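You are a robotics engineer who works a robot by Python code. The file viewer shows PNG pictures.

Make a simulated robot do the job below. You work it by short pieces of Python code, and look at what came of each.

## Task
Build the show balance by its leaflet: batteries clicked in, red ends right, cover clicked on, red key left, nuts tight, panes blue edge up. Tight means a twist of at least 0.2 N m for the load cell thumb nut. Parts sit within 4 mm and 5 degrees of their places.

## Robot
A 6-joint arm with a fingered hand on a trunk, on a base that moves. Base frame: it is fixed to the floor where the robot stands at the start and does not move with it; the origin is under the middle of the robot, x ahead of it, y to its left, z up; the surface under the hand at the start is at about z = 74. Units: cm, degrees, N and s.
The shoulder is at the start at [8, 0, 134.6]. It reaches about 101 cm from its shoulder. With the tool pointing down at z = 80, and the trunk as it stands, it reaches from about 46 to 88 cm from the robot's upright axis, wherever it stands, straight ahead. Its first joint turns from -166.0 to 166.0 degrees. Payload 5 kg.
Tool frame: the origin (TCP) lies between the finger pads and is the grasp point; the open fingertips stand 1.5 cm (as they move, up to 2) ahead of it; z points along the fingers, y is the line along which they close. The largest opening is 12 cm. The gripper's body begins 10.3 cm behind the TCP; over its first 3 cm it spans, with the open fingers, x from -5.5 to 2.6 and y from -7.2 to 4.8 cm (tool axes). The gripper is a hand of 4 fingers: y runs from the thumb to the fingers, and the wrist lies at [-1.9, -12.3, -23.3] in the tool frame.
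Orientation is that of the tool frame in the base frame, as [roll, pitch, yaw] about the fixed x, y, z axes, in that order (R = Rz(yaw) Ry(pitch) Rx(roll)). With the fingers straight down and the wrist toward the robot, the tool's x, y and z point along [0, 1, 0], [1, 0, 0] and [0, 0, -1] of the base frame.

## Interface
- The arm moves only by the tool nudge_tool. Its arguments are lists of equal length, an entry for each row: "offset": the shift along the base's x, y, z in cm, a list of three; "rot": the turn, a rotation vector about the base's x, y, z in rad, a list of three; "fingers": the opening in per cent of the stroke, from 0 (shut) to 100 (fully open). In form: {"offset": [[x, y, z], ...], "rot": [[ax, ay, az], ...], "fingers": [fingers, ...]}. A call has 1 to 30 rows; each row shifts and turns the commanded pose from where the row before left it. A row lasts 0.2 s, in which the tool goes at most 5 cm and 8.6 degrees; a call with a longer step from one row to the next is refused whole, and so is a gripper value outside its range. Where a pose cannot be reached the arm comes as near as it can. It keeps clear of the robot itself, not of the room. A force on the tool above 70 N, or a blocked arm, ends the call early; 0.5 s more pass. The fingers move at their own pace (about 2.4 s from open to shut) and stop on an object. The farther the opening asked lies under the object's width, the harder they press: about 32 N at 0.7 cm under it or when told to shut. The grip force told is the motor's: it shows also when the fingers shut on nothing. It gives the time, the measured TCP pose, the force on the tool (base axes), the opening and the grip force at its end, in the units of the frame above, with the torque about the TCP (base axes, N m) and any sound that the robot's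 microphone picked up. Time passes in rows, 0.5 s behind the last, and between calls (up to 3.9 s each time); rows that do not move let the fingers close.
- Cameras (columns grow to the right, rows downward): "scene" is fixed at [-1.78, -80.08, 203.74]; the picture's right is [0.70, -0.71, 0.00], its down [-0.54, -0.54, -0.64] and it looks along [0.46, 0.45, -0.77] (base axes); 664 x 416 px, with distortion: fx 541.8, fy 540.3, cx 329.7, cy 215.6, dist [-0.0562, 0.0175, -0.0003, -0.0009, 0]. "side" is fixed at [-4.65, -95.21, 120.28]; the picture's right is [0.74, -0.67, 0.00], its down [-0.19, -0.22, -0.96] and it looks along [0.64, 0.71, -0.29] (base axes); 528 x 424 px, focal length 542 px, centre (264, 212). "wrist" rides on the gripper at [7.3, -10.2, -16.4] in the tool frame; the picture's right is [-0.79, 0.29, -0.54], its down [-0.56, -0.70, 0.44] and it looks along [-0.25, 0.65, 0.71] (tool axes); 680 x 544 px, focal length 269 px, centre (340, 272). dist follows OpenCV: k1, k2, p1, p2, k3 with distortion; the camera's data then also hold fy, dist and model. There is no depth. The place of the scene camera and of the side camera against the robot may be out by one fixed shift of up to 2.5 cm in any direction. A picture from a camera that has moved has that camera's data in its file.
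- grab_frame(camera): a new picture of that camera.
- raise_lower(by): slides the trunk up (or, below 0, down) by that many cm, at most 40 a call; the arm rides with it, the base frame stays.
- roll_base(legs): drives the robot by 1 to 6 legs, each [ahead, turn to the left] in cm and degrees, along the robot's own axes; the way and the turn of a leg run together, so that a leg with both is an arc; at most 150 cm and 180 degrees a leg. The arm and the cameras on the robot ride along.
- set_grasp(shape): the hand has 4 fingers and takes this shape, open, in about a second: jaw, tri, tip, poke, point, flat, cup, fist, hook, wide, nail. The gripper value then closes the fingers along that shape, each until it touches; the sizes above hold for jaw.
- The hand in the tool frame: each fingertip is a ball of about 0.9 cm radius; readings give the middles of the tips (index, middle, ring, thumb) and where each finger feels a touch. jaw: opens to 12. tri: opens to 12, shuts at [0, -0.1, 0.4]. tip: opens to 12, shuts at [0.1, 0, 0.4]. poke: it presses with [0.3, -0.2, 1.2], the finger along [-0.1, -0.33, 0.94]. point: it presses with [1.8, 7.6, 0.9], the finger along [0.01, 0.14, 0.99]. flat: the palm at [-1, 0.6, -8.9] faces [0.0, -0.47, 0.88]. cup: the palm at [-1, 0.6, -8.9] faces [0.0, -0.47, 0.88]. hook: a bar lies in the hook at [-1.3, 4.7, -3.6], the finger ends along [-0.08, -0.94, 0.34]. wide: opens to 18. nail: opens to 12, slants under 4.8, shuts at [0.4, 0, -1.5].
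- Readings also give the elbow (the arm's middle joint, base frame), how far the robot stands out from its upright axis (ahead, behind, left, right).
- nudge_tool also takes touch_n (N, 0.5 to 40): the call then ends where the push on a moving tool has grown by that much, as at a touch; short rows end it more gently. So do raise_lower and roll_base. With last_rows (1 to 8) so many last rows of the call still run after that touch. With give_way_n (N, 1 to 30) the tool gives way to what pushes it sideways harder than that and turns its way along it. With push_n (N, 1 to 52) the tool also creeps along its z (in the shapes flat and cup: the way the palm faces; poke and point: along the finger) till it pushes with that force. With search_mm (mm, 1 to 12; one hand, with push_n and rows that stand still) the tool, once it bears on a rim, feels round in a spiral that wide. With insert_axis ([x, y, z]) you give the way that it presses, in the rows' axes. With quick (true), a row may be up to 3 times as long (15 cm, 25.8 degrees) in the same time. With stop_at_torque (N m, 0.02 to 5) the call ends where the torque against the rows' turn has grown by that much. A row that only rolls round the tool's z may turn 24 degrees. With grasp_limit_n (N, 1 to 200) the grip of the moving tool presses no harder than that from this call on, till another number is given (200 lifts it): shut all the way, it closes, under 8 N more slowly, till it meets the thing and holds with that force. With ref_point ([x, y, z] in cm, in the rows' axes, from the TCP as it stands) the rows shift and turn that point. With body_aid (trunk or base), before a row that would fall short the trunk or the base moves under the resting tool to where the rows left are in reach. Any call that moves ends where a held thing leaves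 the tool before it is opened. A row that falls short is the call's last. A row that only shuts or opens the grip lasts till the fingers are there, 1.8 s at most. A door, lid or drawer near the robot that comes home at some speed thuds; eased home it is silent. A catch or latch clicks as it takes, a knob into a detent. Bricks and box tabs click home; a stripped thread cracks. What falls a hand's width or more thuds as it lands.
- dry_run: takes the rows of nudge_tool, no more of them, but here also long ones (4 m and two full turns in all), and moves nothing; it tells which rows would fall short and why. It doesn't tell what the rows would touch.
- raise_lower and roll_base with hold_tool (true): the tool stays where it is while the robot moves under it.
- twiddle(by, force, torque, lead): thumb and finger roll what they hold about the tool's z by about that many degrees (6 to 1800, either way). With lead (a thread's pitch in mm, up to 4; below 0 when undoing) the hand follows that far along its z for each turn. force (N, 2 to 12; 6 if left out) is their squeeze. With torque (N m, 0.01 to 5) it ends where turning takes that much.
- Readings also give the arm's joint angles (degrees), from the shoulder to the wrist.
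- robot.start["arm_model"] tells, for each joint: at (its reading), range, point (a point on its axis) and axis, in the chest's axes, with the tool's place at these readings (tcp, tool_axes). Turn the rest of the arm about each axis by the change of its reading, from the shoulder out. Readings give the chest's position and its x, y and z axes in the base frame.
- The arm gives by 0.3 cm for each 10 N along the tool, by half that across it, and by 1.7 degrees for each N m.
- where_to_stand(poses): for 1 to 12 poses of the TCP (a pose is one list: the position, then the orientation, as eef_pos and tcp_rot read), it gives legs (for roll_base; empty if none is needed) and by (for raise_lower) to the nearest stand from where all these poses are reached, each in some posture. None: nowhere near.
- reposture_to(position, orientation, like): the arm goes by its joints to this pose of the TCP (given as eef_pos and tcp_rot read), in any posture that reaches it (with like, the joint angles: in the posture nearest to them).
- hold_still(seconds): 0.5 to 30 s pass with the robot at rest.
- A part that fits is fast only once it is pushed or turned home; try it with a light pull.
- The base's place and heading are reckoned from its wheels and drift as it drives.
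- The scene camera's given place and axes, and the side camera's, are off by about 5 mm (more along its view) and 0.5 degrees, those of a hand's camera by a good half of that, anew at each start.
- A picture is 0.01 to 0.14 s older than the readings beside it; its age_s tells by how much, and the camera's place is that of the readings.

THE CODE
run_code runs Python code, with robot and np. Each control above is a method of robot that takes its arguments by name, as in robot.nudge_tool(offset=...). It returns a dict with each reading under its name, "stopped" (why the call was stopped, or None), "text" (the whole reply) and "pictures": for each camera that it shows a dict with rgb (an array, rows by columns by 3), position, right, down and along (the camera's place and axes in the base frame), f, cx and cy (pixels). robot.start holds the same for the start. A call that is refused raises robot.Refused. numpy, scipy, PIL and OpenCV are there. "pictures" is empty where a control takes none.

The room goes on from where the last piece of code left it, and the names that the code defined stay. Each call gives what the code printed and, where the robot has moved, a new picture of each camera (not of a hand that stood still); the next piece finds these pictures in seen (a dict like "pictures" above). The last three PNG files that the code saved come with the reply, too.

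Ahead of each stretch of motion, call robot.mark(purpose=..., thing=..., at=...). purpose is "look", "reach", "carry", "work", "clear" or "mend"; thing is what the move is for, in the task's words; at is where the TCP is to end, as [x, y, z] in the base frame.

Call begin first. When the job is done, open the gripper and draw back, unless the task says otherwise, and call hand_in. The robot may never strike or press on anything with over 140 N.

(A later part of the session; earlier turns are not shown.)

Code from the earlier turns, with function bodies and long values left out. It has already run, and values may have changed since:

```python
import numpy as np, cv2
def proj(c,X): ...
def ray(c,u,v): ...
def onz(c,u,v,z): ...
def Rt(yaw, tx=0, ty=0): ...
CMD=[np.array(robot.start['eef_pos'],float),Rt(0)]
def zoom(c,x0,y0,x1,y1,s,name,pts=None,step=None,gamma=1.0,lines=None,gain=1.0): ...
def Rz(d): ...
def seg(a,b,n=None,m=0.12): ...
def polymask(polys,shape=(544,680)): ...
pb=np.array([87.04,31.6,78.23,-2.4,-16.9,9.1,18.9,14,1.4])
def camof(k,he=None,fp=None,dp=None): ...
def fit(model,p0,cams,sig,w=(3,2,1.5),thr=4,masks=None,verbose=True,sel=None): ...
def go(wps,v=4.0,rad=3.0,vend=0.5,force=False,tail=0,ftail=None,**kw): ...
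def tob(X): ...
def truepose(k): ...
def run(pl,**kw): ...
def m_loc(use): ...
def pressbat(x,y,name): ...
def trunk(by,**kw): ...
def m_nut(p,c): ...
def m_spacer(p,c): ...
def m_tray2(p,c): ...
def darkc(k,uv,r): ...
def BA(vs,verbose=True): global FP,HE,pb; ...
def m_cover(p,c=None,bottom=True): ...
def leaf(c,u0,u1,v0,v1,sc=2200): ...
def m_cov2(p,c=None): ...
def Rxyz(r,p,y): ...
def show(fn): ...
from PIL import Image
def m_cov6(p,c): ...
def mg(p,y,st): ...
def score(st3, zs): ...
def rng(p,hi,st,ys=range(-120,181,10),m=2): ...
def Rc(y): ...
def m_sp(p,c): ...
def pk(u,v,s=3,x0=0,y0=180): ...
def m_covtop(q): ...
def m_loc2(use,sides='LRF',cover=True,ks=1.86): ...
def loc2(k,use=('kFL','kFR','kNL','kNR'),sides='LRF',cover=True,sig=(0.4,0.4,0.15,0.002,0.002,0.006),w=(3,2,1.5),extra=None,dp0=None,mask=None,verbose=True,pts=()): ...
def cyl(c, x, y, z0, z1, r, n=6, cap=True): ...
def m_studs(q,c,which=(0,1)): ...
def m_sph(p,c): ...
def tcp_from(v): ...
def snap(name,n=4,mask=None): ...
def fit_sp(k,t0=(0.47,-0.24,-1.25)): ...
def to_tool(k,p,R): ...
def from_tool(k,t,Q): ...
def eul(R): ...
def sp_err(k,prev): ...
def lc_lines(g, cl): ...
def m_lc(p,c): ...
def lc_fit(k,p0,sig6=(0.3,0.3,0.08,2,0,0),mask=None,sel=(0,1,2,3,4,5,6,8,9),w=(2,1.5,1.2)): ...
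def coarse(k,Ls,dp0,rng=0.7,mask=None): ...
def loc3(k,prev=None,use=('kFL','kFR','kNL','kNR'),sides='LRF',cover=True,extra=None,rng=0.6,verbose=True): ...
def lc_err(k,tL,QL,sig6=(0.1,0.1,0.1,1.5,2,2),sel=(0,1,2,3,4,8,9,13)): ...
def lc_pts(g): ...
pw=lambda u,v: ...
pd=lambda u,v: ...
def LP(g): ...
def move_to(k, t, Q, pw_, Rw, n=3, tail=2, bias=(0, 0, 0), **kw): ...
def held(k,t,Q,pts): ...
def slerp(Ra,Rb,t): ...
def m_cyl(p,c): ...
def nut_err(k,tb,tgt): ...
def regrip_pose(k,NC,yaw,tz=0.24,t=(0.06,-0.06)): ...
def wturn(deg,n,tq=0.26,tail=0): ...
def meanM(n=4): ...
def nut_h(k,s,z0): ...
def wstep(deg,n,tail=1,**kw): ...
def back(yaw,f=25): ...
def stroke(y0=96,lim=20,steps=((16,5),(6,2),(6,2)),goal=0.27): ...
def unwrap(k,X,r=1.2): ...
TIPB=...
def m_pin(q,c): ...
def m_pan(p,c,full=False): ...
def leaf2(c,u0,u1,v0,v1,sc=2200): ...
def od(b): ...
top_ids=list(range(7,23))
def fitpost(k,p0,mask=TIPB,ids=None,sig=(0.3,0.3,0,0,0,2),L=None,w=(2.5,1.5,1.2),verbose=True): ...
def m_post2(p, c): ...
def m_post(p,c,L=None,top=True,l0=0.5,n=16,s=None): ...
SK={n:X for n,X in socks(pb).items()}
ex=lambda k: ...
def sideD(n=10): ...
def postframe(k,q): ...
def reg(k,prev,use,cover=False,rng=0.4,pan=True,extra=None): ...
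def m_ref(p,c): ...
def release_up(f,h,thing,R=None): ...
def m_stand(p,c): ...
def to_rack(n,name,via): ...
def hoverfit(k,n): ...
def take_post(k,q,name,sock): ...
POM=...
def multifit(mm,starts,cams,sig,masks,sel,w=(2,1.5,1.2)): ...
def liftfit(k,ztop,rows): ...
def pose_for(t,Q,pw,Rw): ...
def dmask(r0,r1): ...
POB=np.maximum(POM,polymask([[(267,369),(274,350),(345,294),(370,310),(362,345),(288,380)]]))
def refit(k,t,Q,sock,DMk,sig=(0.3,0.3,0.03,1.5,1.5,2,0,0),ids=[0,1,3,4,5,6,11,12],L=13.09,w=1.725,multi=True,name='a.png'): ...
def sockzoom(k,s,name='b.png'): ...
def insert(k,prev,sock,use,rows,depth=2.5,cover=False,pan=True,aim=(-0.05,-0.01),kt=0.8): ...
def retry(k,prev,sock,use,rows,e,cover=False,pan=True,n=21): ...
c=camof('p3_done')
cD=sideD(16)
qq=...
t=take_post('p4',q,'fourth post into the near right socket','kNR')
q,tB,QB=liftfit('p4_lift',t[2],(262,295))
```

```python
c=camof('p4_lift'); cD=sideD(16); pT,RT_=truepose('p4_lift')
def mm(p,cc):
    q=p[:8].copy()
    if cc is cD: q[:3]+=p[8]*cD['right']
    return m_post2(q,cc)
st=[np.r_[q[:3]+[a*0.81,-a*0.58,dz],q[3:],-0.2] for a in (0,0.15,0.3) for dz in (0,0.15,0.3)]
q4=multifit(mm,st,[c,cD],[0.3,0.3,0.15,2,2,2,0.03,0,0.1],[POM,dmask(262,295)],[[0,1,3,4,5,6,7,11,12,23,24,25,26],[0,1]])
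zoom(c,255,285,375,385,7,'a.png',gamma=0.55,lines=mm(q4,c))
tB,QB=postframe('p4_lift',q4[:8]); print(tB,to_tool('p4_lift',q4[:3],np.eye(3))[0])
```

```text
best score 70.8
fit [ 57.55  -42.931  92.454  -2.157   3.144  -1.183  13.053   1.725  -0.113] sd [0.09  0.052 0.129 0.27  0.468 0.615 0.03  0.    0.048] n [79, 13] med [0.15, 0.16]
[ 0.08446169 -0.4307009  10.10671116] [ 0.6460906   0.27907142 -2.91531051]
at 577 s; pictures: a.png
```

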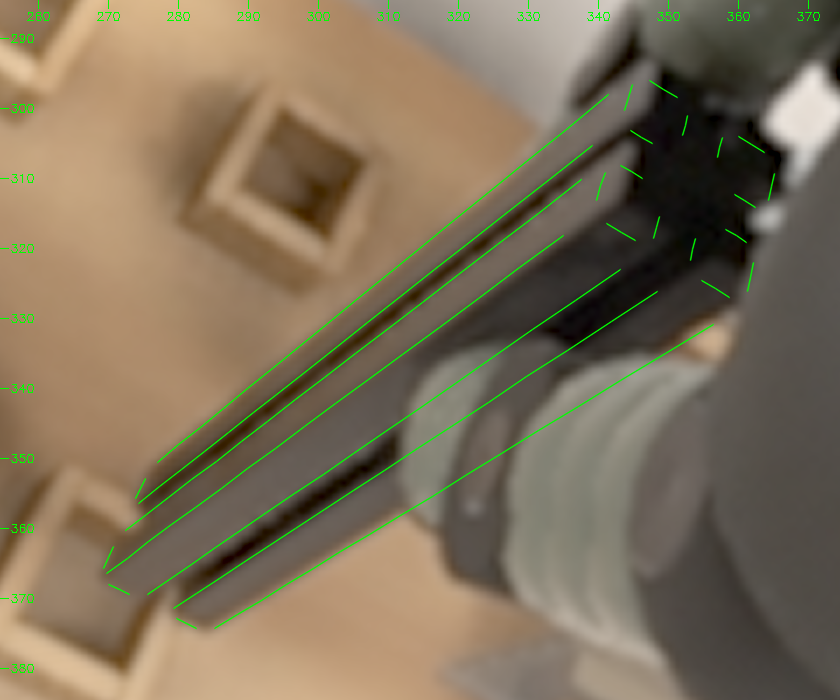

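```python
st=[]
for a in (0.15,0.3,0.45):
  for dz in (0,0.1,0.2):
    B=q4[:3]+Rxyz(*q4[3:6])@[0,0,-13.09]+np.array([0.81,-0.58,1.0])*[dz*0.45,dz*0.45,dz]*[-1,-1,1]; T=q4[:3]+[a*0.81,-a*0.58,dz]; v=(T-B)/13.09
    st.append(np.r_[T,np.degrees(-v[1]),np.degrees(v[0]),-1.2,13.09,1.725,-0.2])
PIDS=[0,1,3,4,5,6,8,11,12]
q4=multifit(mm,st,[c,cD],[0.3,0.3,0.15,2,2,2,0.03,0,0.1],[POM,dmask(262,295)],[PIDS+[23,24,25,26],[0,1]])
zoom(c,255,285,375,385,7,'a.png',gamma=0.55,lines=mm(q4,c))
tB,QB=postframe('p4_lift',q4[:8]); print(tB,to_tool('p4_lift',q4[:3],np.eye(3))[0])
```

```text
best score 71.4
fit [ 5.7659e+01 -4.2979e+01  9.2789e+01 -1.6080e+00  4.0220e+00 -1.1460e+00
  1.3097e+01  1.7250e+00 -3.7000e-02] sd [0.067 0.043 0.097 0.131 0.229 0.619 0.03  0.    0.051] n [80, 14] med [0.17, 0.11]
[ 0.16156043 -0.52504979  9.80670298] [ 0.60309531  0.38882356 -3.25044872]
at 577 s; pictures: a.png
```

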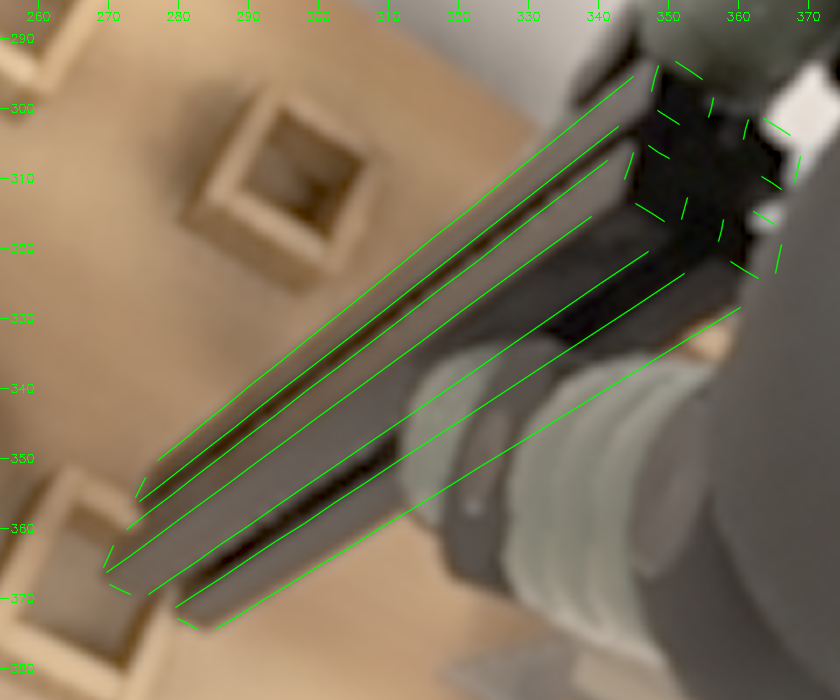

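```python
pn,Rn=pose_for(tB,QB,SK['kNR']+[0,0,1.2],Rz(pb[3])); print(pn,eul(Rn@Rt(0).T))
r=go([(np.array([59,-26,92.0]),slerp(CMD[1],Rn,0.2),0),(np.array([71,12,93.0]),slerp(CMD[1],Rn,0.8),0),(np.array([pn[0]-0.2,pn[1]-1.8,93.0]),Rn,0),(pn,Rn,0)],v=4.2,rad=5,tail=2)
print(r['fingertips'])
POM=polymask([[(311,345),(320,333),(358,334),(362,315),(375,297),(400,240),(420,190),(680,200),(680,544),(560,544),(470,420),(385,400),(340,383),(314,368)],[(321,318),(336,294),(345,275),(400,200),(420,260),(375,297),(360,300),(349,291),(322,317)]])
POB=np.maximum(POM,polymask([[(267,369),(274,348),(345,290),(370,310),(362,345),(288,380)]]))
snap('p4_over',mask=POB); c=reg('p4_over','p3_over',(),cover=True,rng=0.5)
zoom(c,0,150,500,544,2,'b.png',gamma=0.7,lines=m_loc2(('kNR',),'LRF',True)+ex('p4_over'))
q,t_,Q_=refit('p4_over',tB,QB,'kNR',dmask(165,190),ids=PIDS+[23,24,25,26],sig=(0.3,0.3,0.2,1.5,1.5,2,0,0))
```

```text
[79.58442871 24.51815329 89.07331123] [ 1.93675081 -4.00133755 -3.82752285]
rows 24 min margin 8.8 at 10; every row is in reach
t 582.1 pos [79.58, 24.45, 88.86] yaw -3.8 z [ 0.069  0.036 -0.997] F [0.6, 0.0, -0.9] M [0.02, 0.02, 0.0] w 1.59 g 9.5 stop None
   >> mean force: [0.1, -0.02, -0.92]
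   >> touch: [[0.17, 1.12, 0.36], -, -, [0.08, -0.7, 0.25]]
   >> joints allow a turn about the tool's z of: [70.0, -140.0]
   cmd [79.58 24.52 89.07] err [-0.   -0.07 -0.21]
[[0.24, 1.45, 0.48], [-1.06, -0.34, -6.99], [-3.35, -0.53, -7.82], [0.03, -1.44, 0.33]]
loc p4_over [ 0.348 -0.215 -0.064] [-0.18 -0.22 -0.41] sd [0.012 0.016 0.02 ] n 223 med 0.17
best score 65.4
fit [80.252 24.773 91.956 -1.223  0.654 -1.906 13.09   1.725] sd [0.043 0.025 0.054 0.094 0.195 0.62  0.    0.   ] n [70, 17] med [0.2, 0.18]
foot-socket (base axes) [-0.039 -0.283  0.875] tilt [-1.22  0.65] dyaw 0.98 t [-0.22 -0.51 10.01]
at 582 s; pictures: scene, wrist, side, b.png, a.png
```

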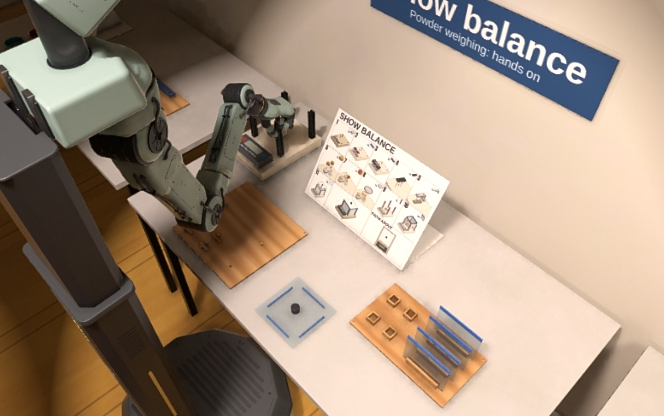

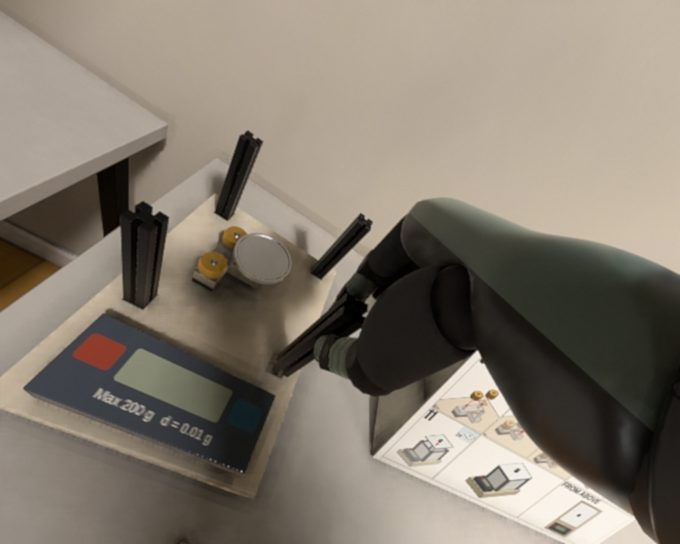

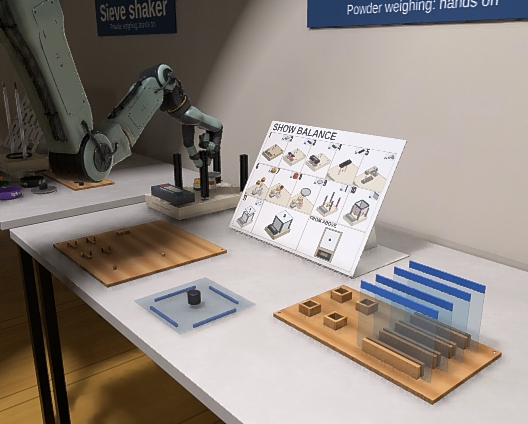

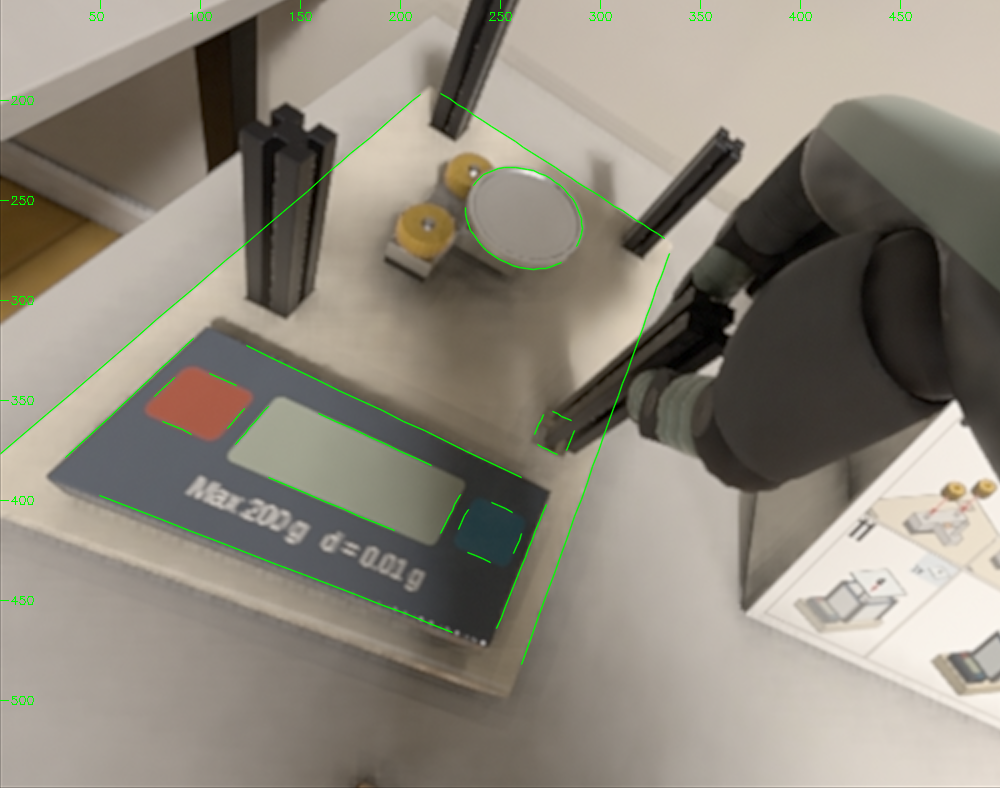

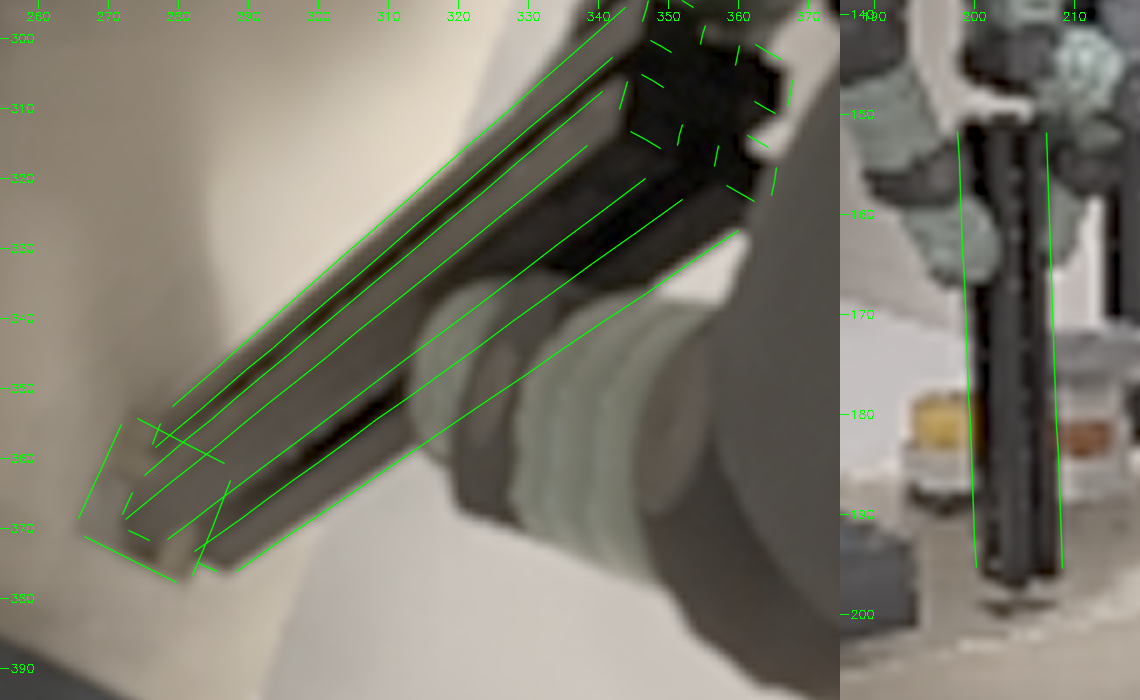

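```python
tB,QB=t_,Q_
r=move_to('p4_over',tB,QB,SK['kNR']+[-0.04,0,0.35],Rz(pb[3]),n=3,tail=1)
snap('p4_near',mask=POB); c=reg('p4_near','p4_over',(),cover=True,rng=0.3)
q,t_,Q_=refit('p4_near',tB,QB,'kNR',dmask(169,195),ids=PIDS)
sockzoom('p4_near','kNR')
```

```text
move [-0.114  0.076 -0.533] [ 1.19 -0.7  -0.99]
t 583.0 pos [79.46, 24.54, 88.25] yaw -5.1 z [ 0.083  0.049 -0.995] F [-0.2, 0.7, -0.8] M [0.02, -0.01, 0.0] w 1.46 g 8.9 stop None
   >> touch: [[0.2, 1.09, 0.36], -, -, [0.06, -0.72, 0.43]]
   >> joints allow a turn about the tool's z of: [70.0, -150.0]
   cmd [79.47 24.59 88.54] err [-0.01 -0.05 -0.29]
loc p4_near [ 0.27  -0.081 -0.08 ] [-0.14 -0.19 -0.37] sd [0.011 0.015 0.018] n 226 med 0.15
best score 58.5
fit [ 8.0025e+01  2.4807e+01  9.1359e+01 -1.3000e-02 -1.3330e+00 -3.9830e+00
  1.3090e+01  1.7250e+00] sd [0.036 0.018 0.029 0.139 0.271 0.647 0.    0.   ] n [64, 18] med [0.24, 0.15]
foot-socket (base axes) [0.182 0.012 0.278] tilt [-0.01 -1.33] dyaw -1.09 t [-0.13 -0.32 10.02]
at 583 s; pictures: scene, wrist, side, a.png, b.png
```

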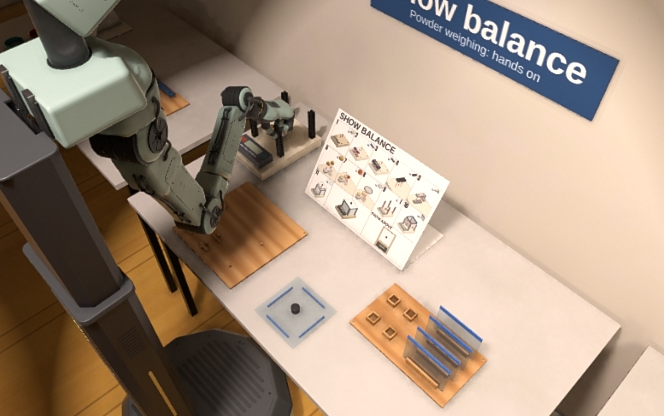

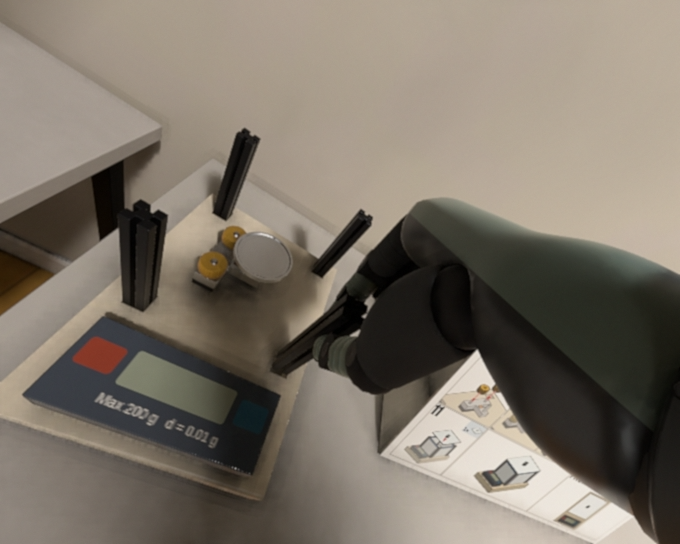

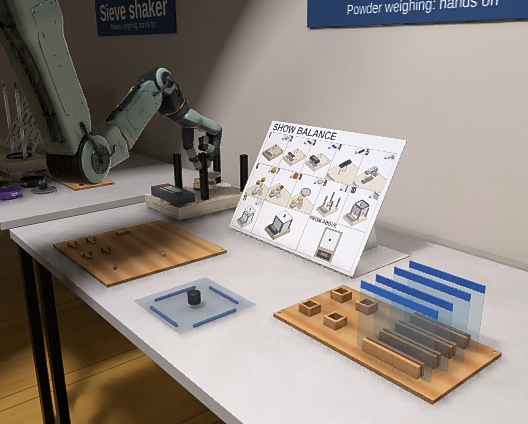

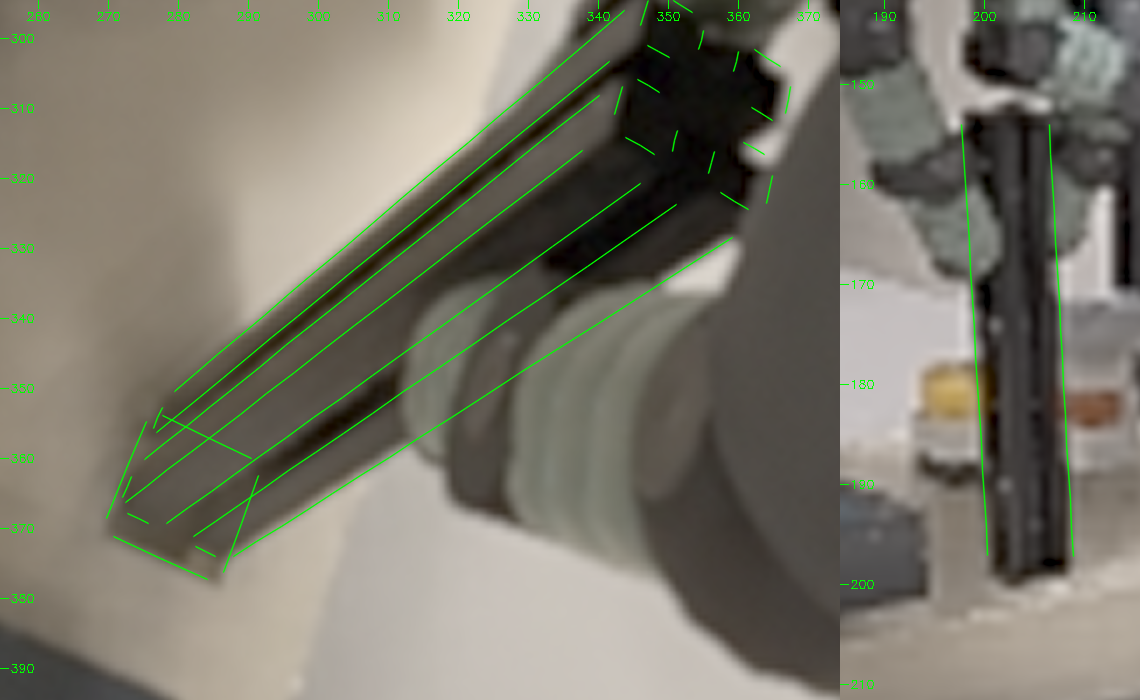

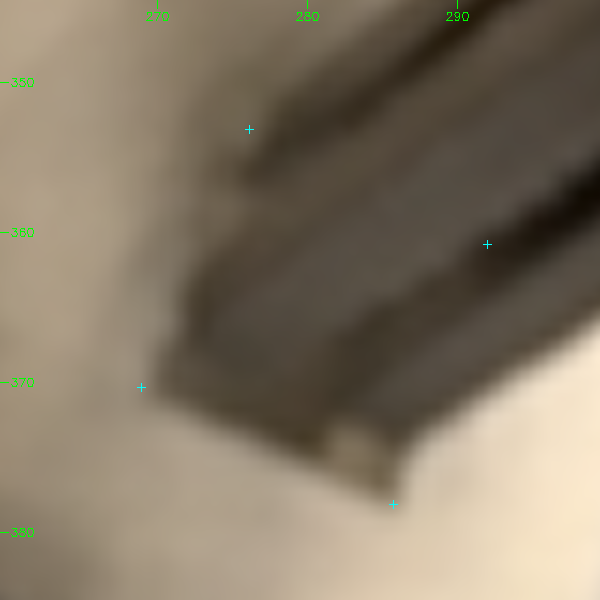

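```python
tB,QB=t_,Q_
q,t_,Q_=insert('p4_in','p4_near','kNR',(),(177,195),cover=True,aim=(-0.03,0.02),kt=0.5)
```

```text
move [-0.09  0.   -0.03] [0.05 0.66 0.55]
t 588.0 pos [79.4, 24.43, 85.97] yaw -4.6 z [ 0.072  0.049 -0.996] F [0.3, -0.3, 0.7] M [-0.02, -0.05, 0.01] w 1.45 g 9.0 stop stopped in row 23: the force on the tool changed by as much as was asked; the commanded pose now lies on the row's line, as far along as the tool got
   >> touch: [[0.12, 1.14, 0.45], -, -, [0.1, -0.72, 0.34]]
   >> joints allow a turn about the tool's z of: [80.0, -200.0]
   >> stopped in row 23: the force on the tool changed by as much as was asked; the commanded pose now lies on the row's line, as far along as the tool got
[[0.24, 1.45, 0.48], [-1.06, -0.34, -6.99], [-3.35, -0.53, -7.82], [0.17, -1.39, 0.26]]
loc p4_in [ 0.313 -0.26  -0.039] [-0.25 -0.19 -0.3 ] sd [0.01  0.011 0.017] n 212 med 0.15
foot by hand [-7.08 -7.03 -2.08]
best score 53.8
fit [79.933 24.766 88.993  0.172 -0.755 -4.16  13.09   1.725] sd [0.069 0.044 0.106 0.328 0.578 0.773 0.    0.   ] n [60, 13] med [0.16, 0.14]
foot-socket (base axes) [-0.04   0.012 -2.091] tilt [ 0.17 -0.75] dyaw -1.27 t [-0.08 -0.28 10.04]
at 588 s; pictures: scene, wrist, side, b.png, a.png
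```

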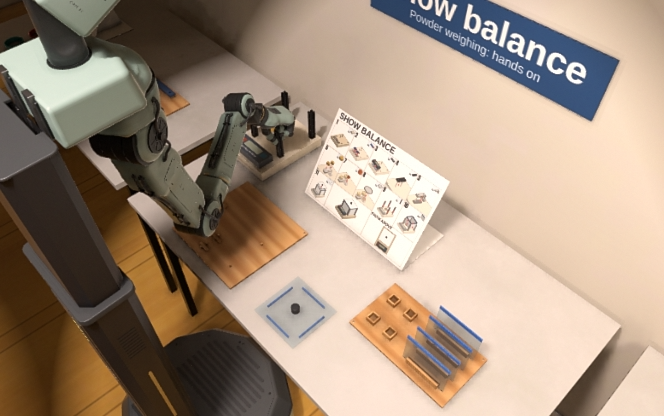

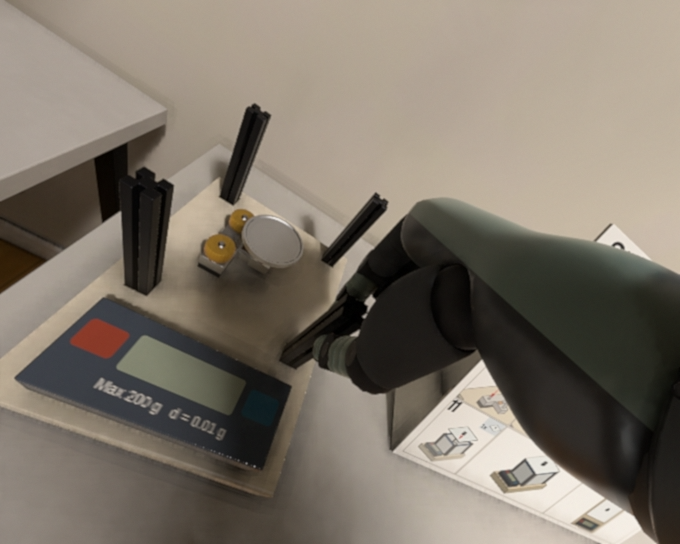

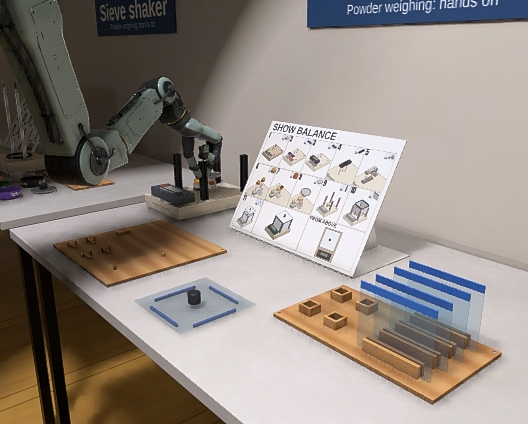

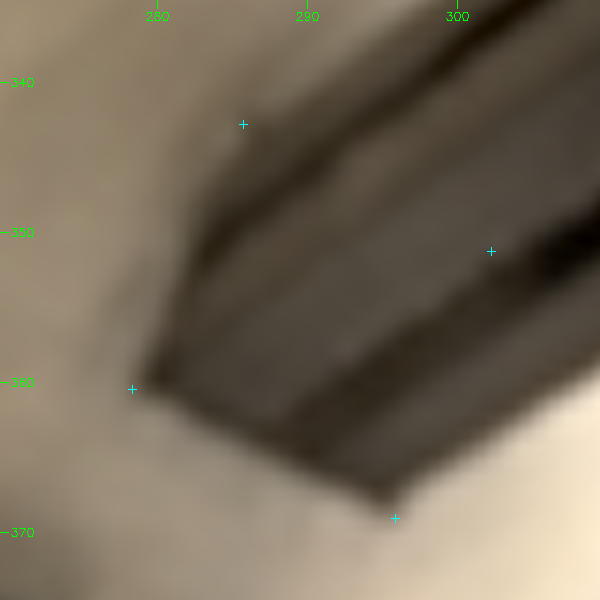

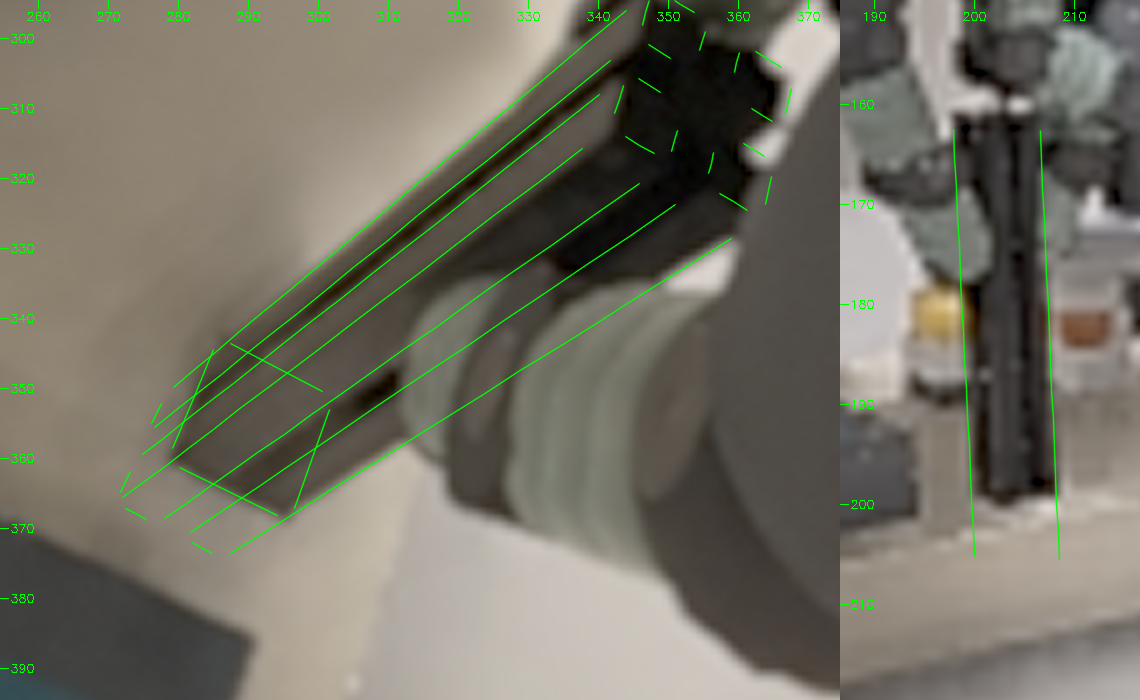

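```python
cD=sideD(20)
zoom(cD,345,250,505,405,6.5,'a.png',gamma=0.8)
zoom(camof('p3_lift'),290,370,480,544,5.5,'b.png',gamma=0.8)
zoom(camof('p1_low'),360,360,580,544,5,'c.png',gamma=0.8)
```

```text
at 588 s; pictures: a.png, b.png, c.png
```

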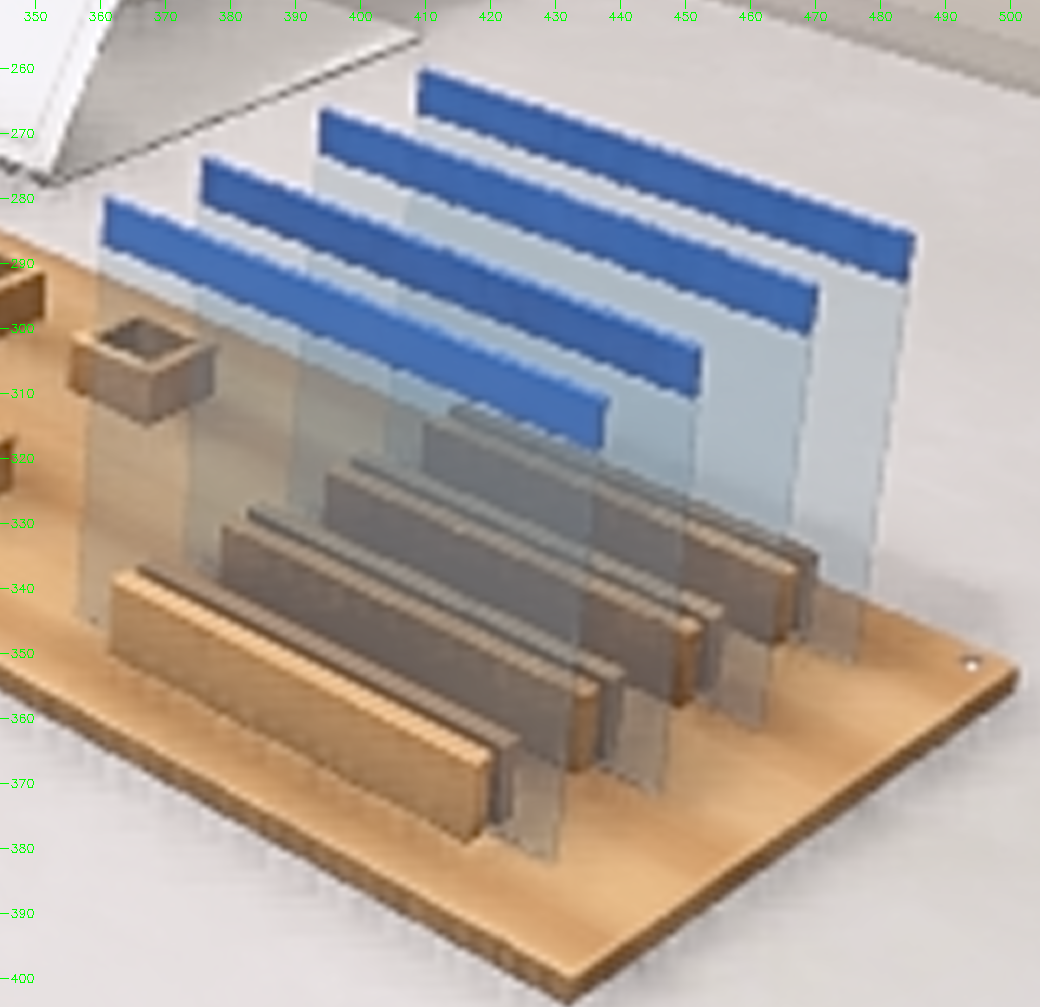

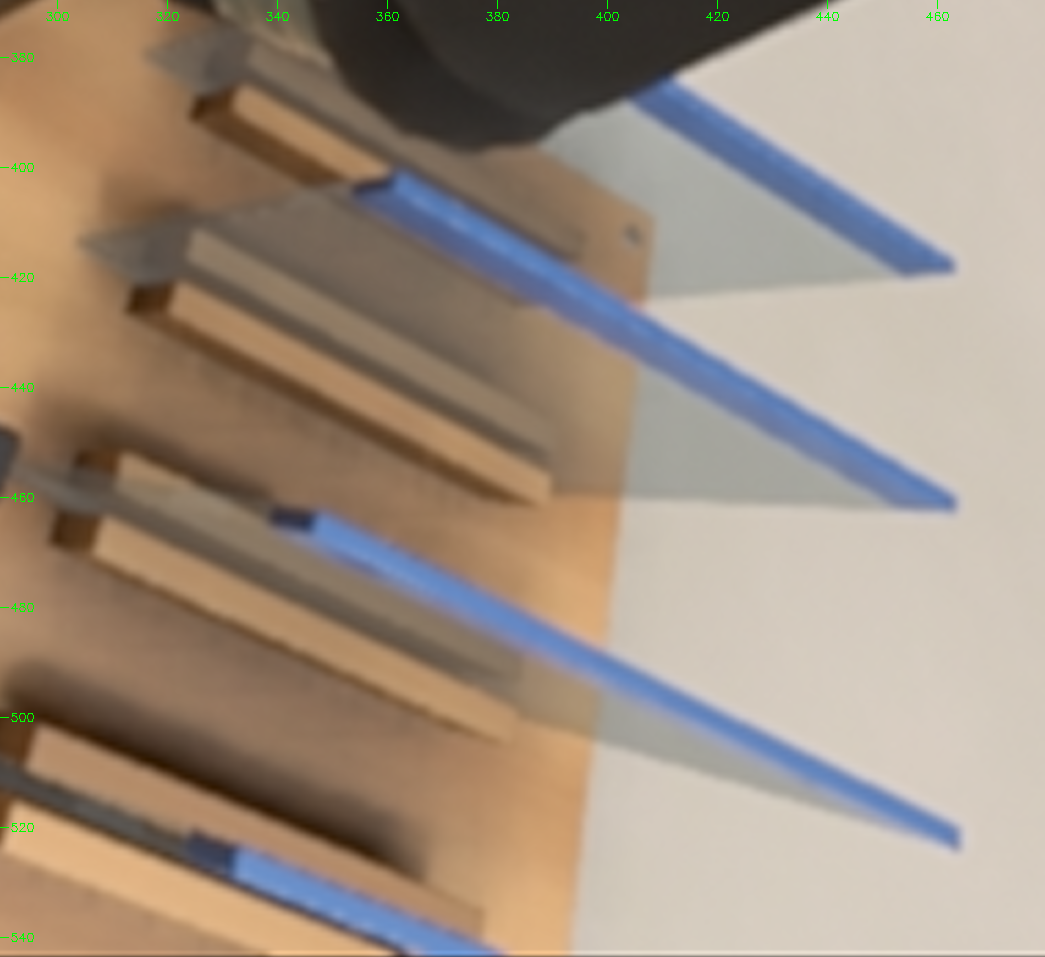

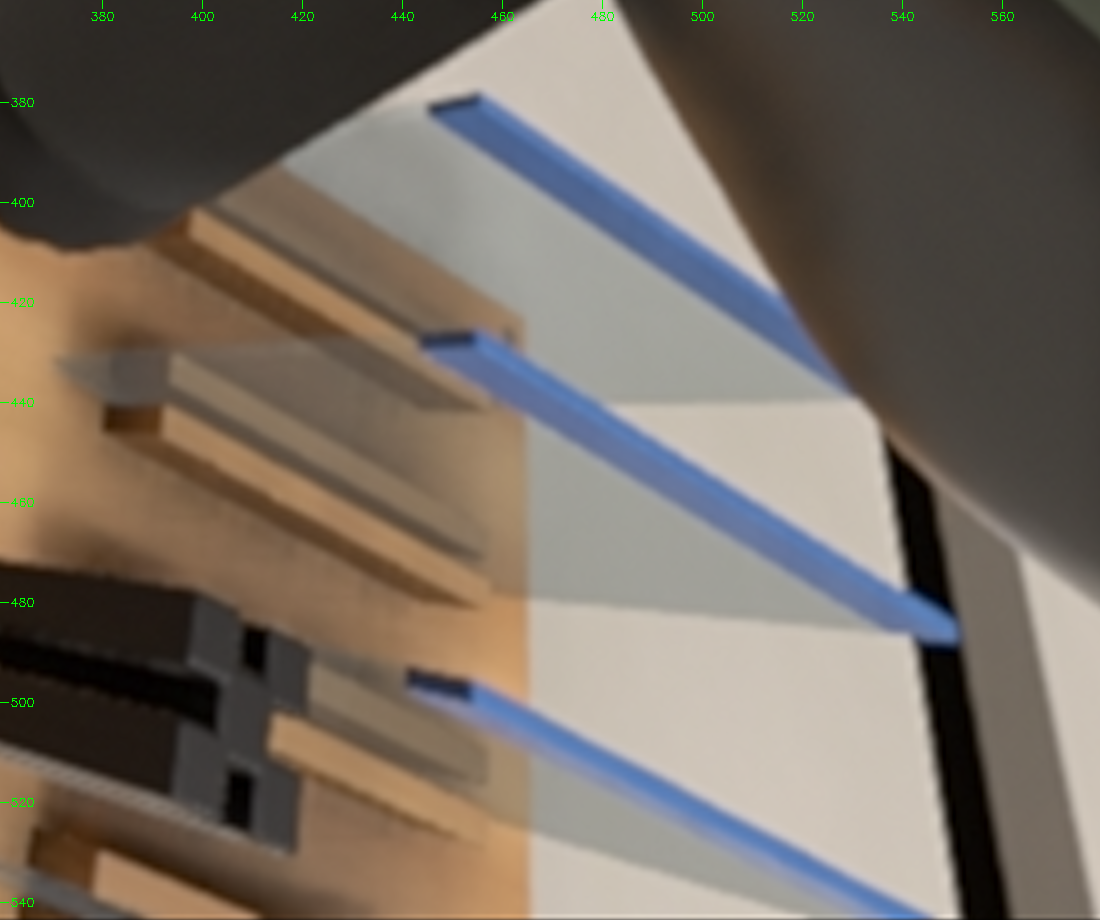

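```python
def m_pane(p,c):
    x,y,z,rx,ry,yaw,W,H,T,B=p[:10]; R=Rxyz(rx,ry,yaw); cl=(c['position']-[x,y,z])@R; s=1.0 if cl[0]>0 else -1.0; e=1.0 if cl[1]>0 else -1.0; w=W/2; t=T/2
    L=lambda a,b,n,m=0.04: seg(a,b,n,m)
    Ls=[L([-s*t,-w,0],[-s*t,w,0],26),            #0 far top edge
        L([s*t,-w,0],[s*t,w,0],26),              #1 near top edge
        L([s*t,-w,-B],[s*t,w,-B],26),            #2 lower edge of band
        L([-s*t,e*w,0],[-s*t,e*w,-B],4,0.2),     #3 near end, far side (band)
        L([s*t,e*w,0],[s*t,e*w,-B],4,0.2),       #4 near end, near side
        L([s*t,-e*w,0],[s*t,-e*w,-B],4,0.2),     #5 far end (band)
        L([-s*t,e*w,-B],[-s*t,e*w,-H],18),       #6 near end glass silhouette
        L([s*t,-e*w,-B],[s*t,-e*w,-H],18),       #7 far end glass silhouette
        L([s*t,-w,-H],[s*t,w,-H],26),            #8 bottom edge
        L([-t,e*w,0],[t,e*w,0],3,0.3),           #9 top, near end
        L([-t,-e*w,0],[t,-e*w,0],3,0.3),         #10 top, far end
        L([-t,e*w,-B],[t,e*w,-B],3,0.3),         #11 band bottom at near end
        L([s*t,e*w,-B],[s*t,e*w,-H],18)]         #12 near end glass near side
    return [l@R.T+[x,y,z] for l in Ls]
ks=['p1_hover','p1_low','p3_hover','p3_low','p3_lift']
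for n,p0 in (('3',[62.5,-56.6,85.7]),('2',[58.5,-56.5,85.7])):
    for k,uv1,uv2 in ((('p3_lift',(361.5,402),(463.5,461.5)),('p1_low',(455,427.5),(552,487))) if n=='3' else (('p3_lift',(347,464.5),(464,522)),)):
        c=camof(k); print(n,k,onz(c,*uv1,85.7).round(2),onz(c,*uv2,85.7).round(2))
```

```text
3 p3_lift [ 62.87 -50.07  85.7 ] [ 62.33 -63.06  85.7 ]
3 p1_low [ 62.78 -50.08  85.7 ] [ 62.26 -63.36  85.7 ]
2 p3_lift [ 58.31 -49.92  85.7 ] [ 57.83 -62.9   85.7 ]
at 588 s; pictures: none, as the robot has not moved
```

```python
PP={}
cs=[camof(k) for k in ks]; mks=[np.maximum(TIPB,POM)]*5
for n,p0 in (('3',[62.58,-56.6,85.7,0,1.0,-2.2]),('2',[58.07,-56.42,85.7,0,-1,-2.1])):
    PP[n]=fit(m_pane,p0+[13.0,10.8,0.27,1.1],cs,[0.3,0.3,0.3,0,2,1,0.3,0.0,0.1,0.3],w=(3,2,1.5,1.2),masks=mks,sel=[[0,1,2,3,4,5,6,7,9,10,11]]*5)
ims=[]
for k in ('p3_lift','p3_hover'):
    c=camof(k); ims.append(zoom(c,285,385,475,544,4,None,gamma=0.8,lines=m_pane(PP['2'],c)+m_pane(PP['3'],c)))
Image.fromarray(np.vstack(ims)).save('a.png')
zoom(cD,345,250,505,405,6.5,'b.png',gamma=0.8,lines=m_pane(PP['2'],cD)+m_pane(PP['3'],cD))
```

```text
fit [ 6.2529e+01 -5.6513e+01  8.6061e+01  0.0000e+00  1.7210e+00 -2.4000e+00
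  1.3508e+01  1.0800e+01  8.0000e-03  1.6680e+00] sd [0.015 0.054 0.04  0.    0.077 0.054 0.05  0.    0.007 0.017] n [108, 66, 98, 81, 99] med [0.18, 0.37, 0.37, 0.18, 0.61]
fit [ 58.052 -56.476  85.623   0.     -0.948  -2.223  13.112  10.8     0.227
   1.066] sd [0.006 0.042 0.038 0.    0.056 0.03  0.032 0.    0.005 0.02 ] n [91, 49, 81, 86, 100] med [0.2, 0.4, 0.43, 0.28, 0.54]
at 588 s; pictures: a.png, b.png
```

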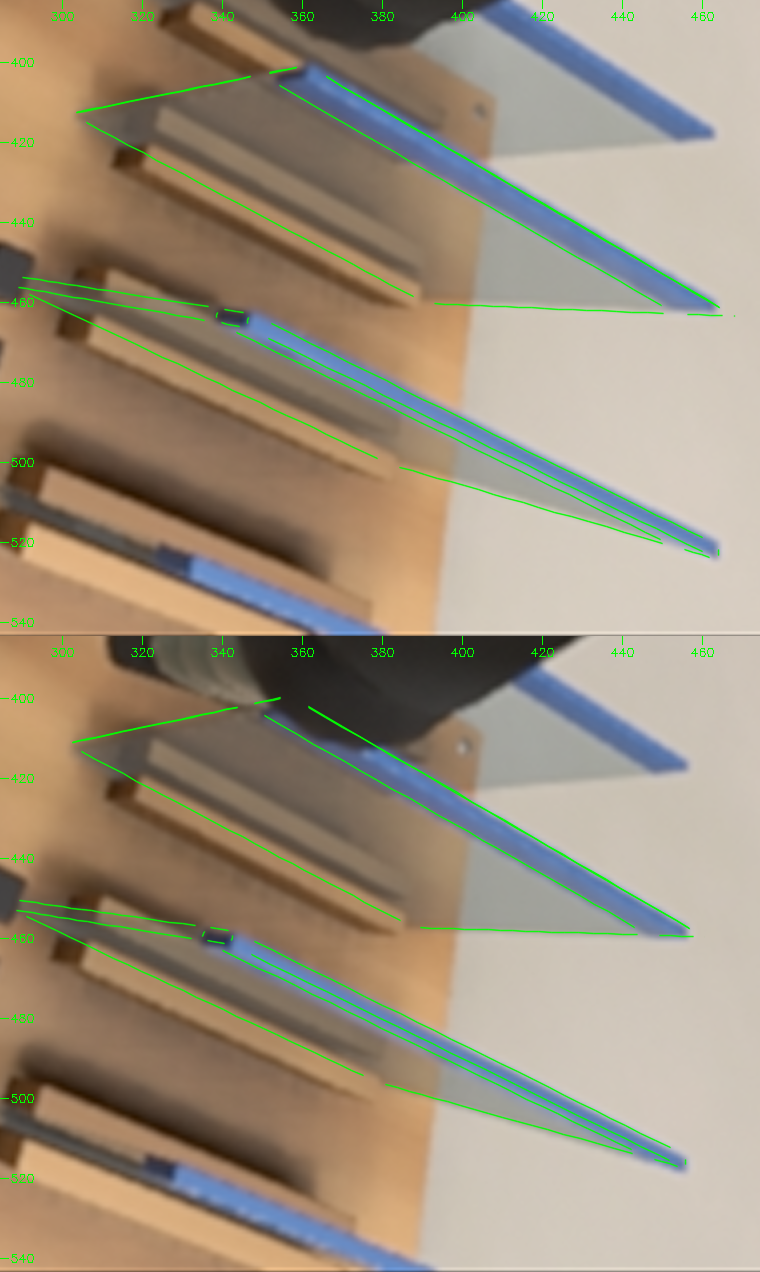

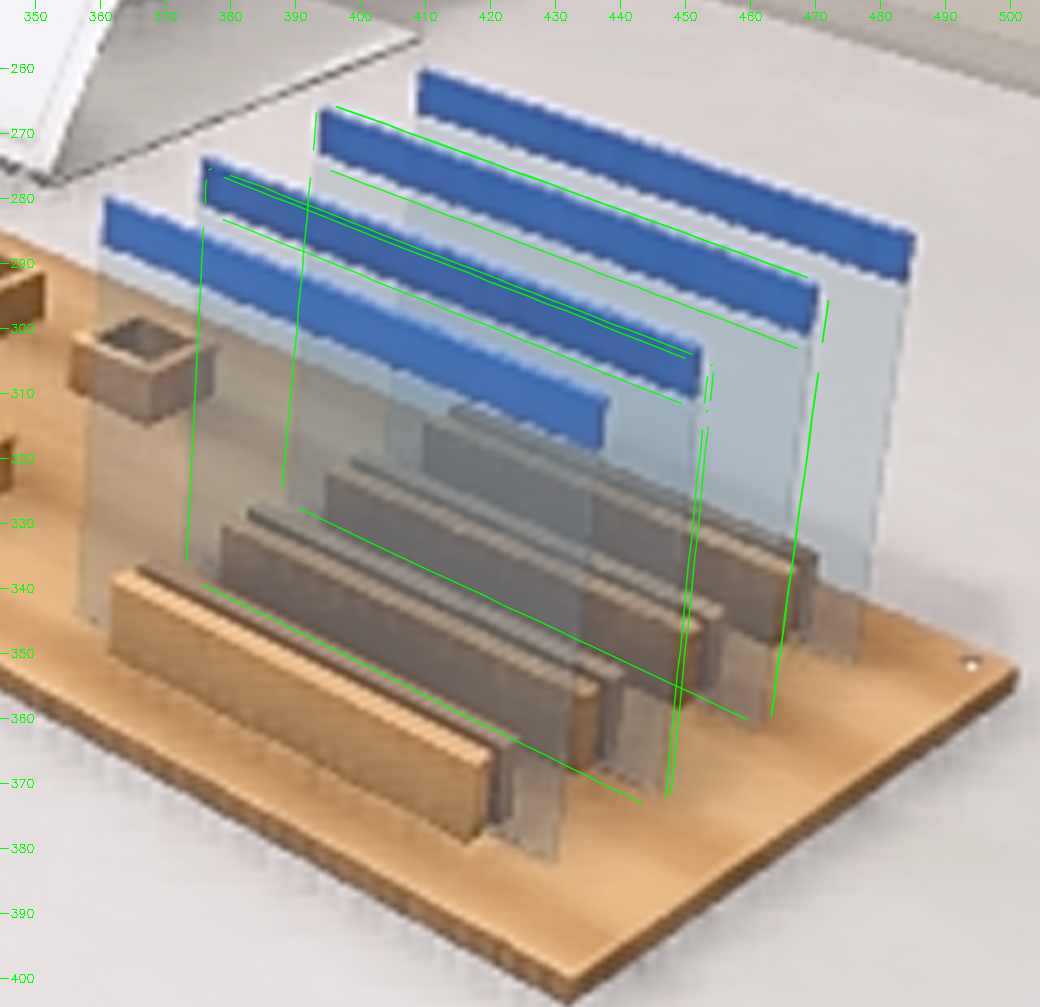

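```python
def toolcam(k):
    c=dict(camof(k)); pT,RT_=truepose(k); c['position']=RT_.T@(c['position']-pT)
    for a in('right','down','along'): c[a]=RT_.T@c[a]
    return c
def onx(c,u,v,x):
    d=ray(c,u,v); return c['position']+d*(x-c['position'][0])/d[0]
tc=toolcam('p4_in')
zoom(tc,290,220,440,410,5.5,'a.png',gamma=0.6)
tc2=toolcam('pan_grip')
zoom(tc2,290,220,440,430,5,'b.png',gamma=0.6)
cD=sideD(16); u=proj(cD,truepose('p4_in')[0])[0]
pT,RT_=truepose('p4_in')
grid=[np.array([pT+RT_@[0,y,z] for y in (-5,5)]) for z in (0,-2,-4,-6)]+[np.array([pT+RT_@[0,y,z] for z in (1,-6)]) for y in (-4,-2,0,2,4)]
zoom(cD,u[0]-30,u[1]-45,u[0]+30,u[1]+15,15,'c.png',gamma=0.6,lines=grid)
```

```text
at 588 s; pictures: a.png, b.png, c.png
```

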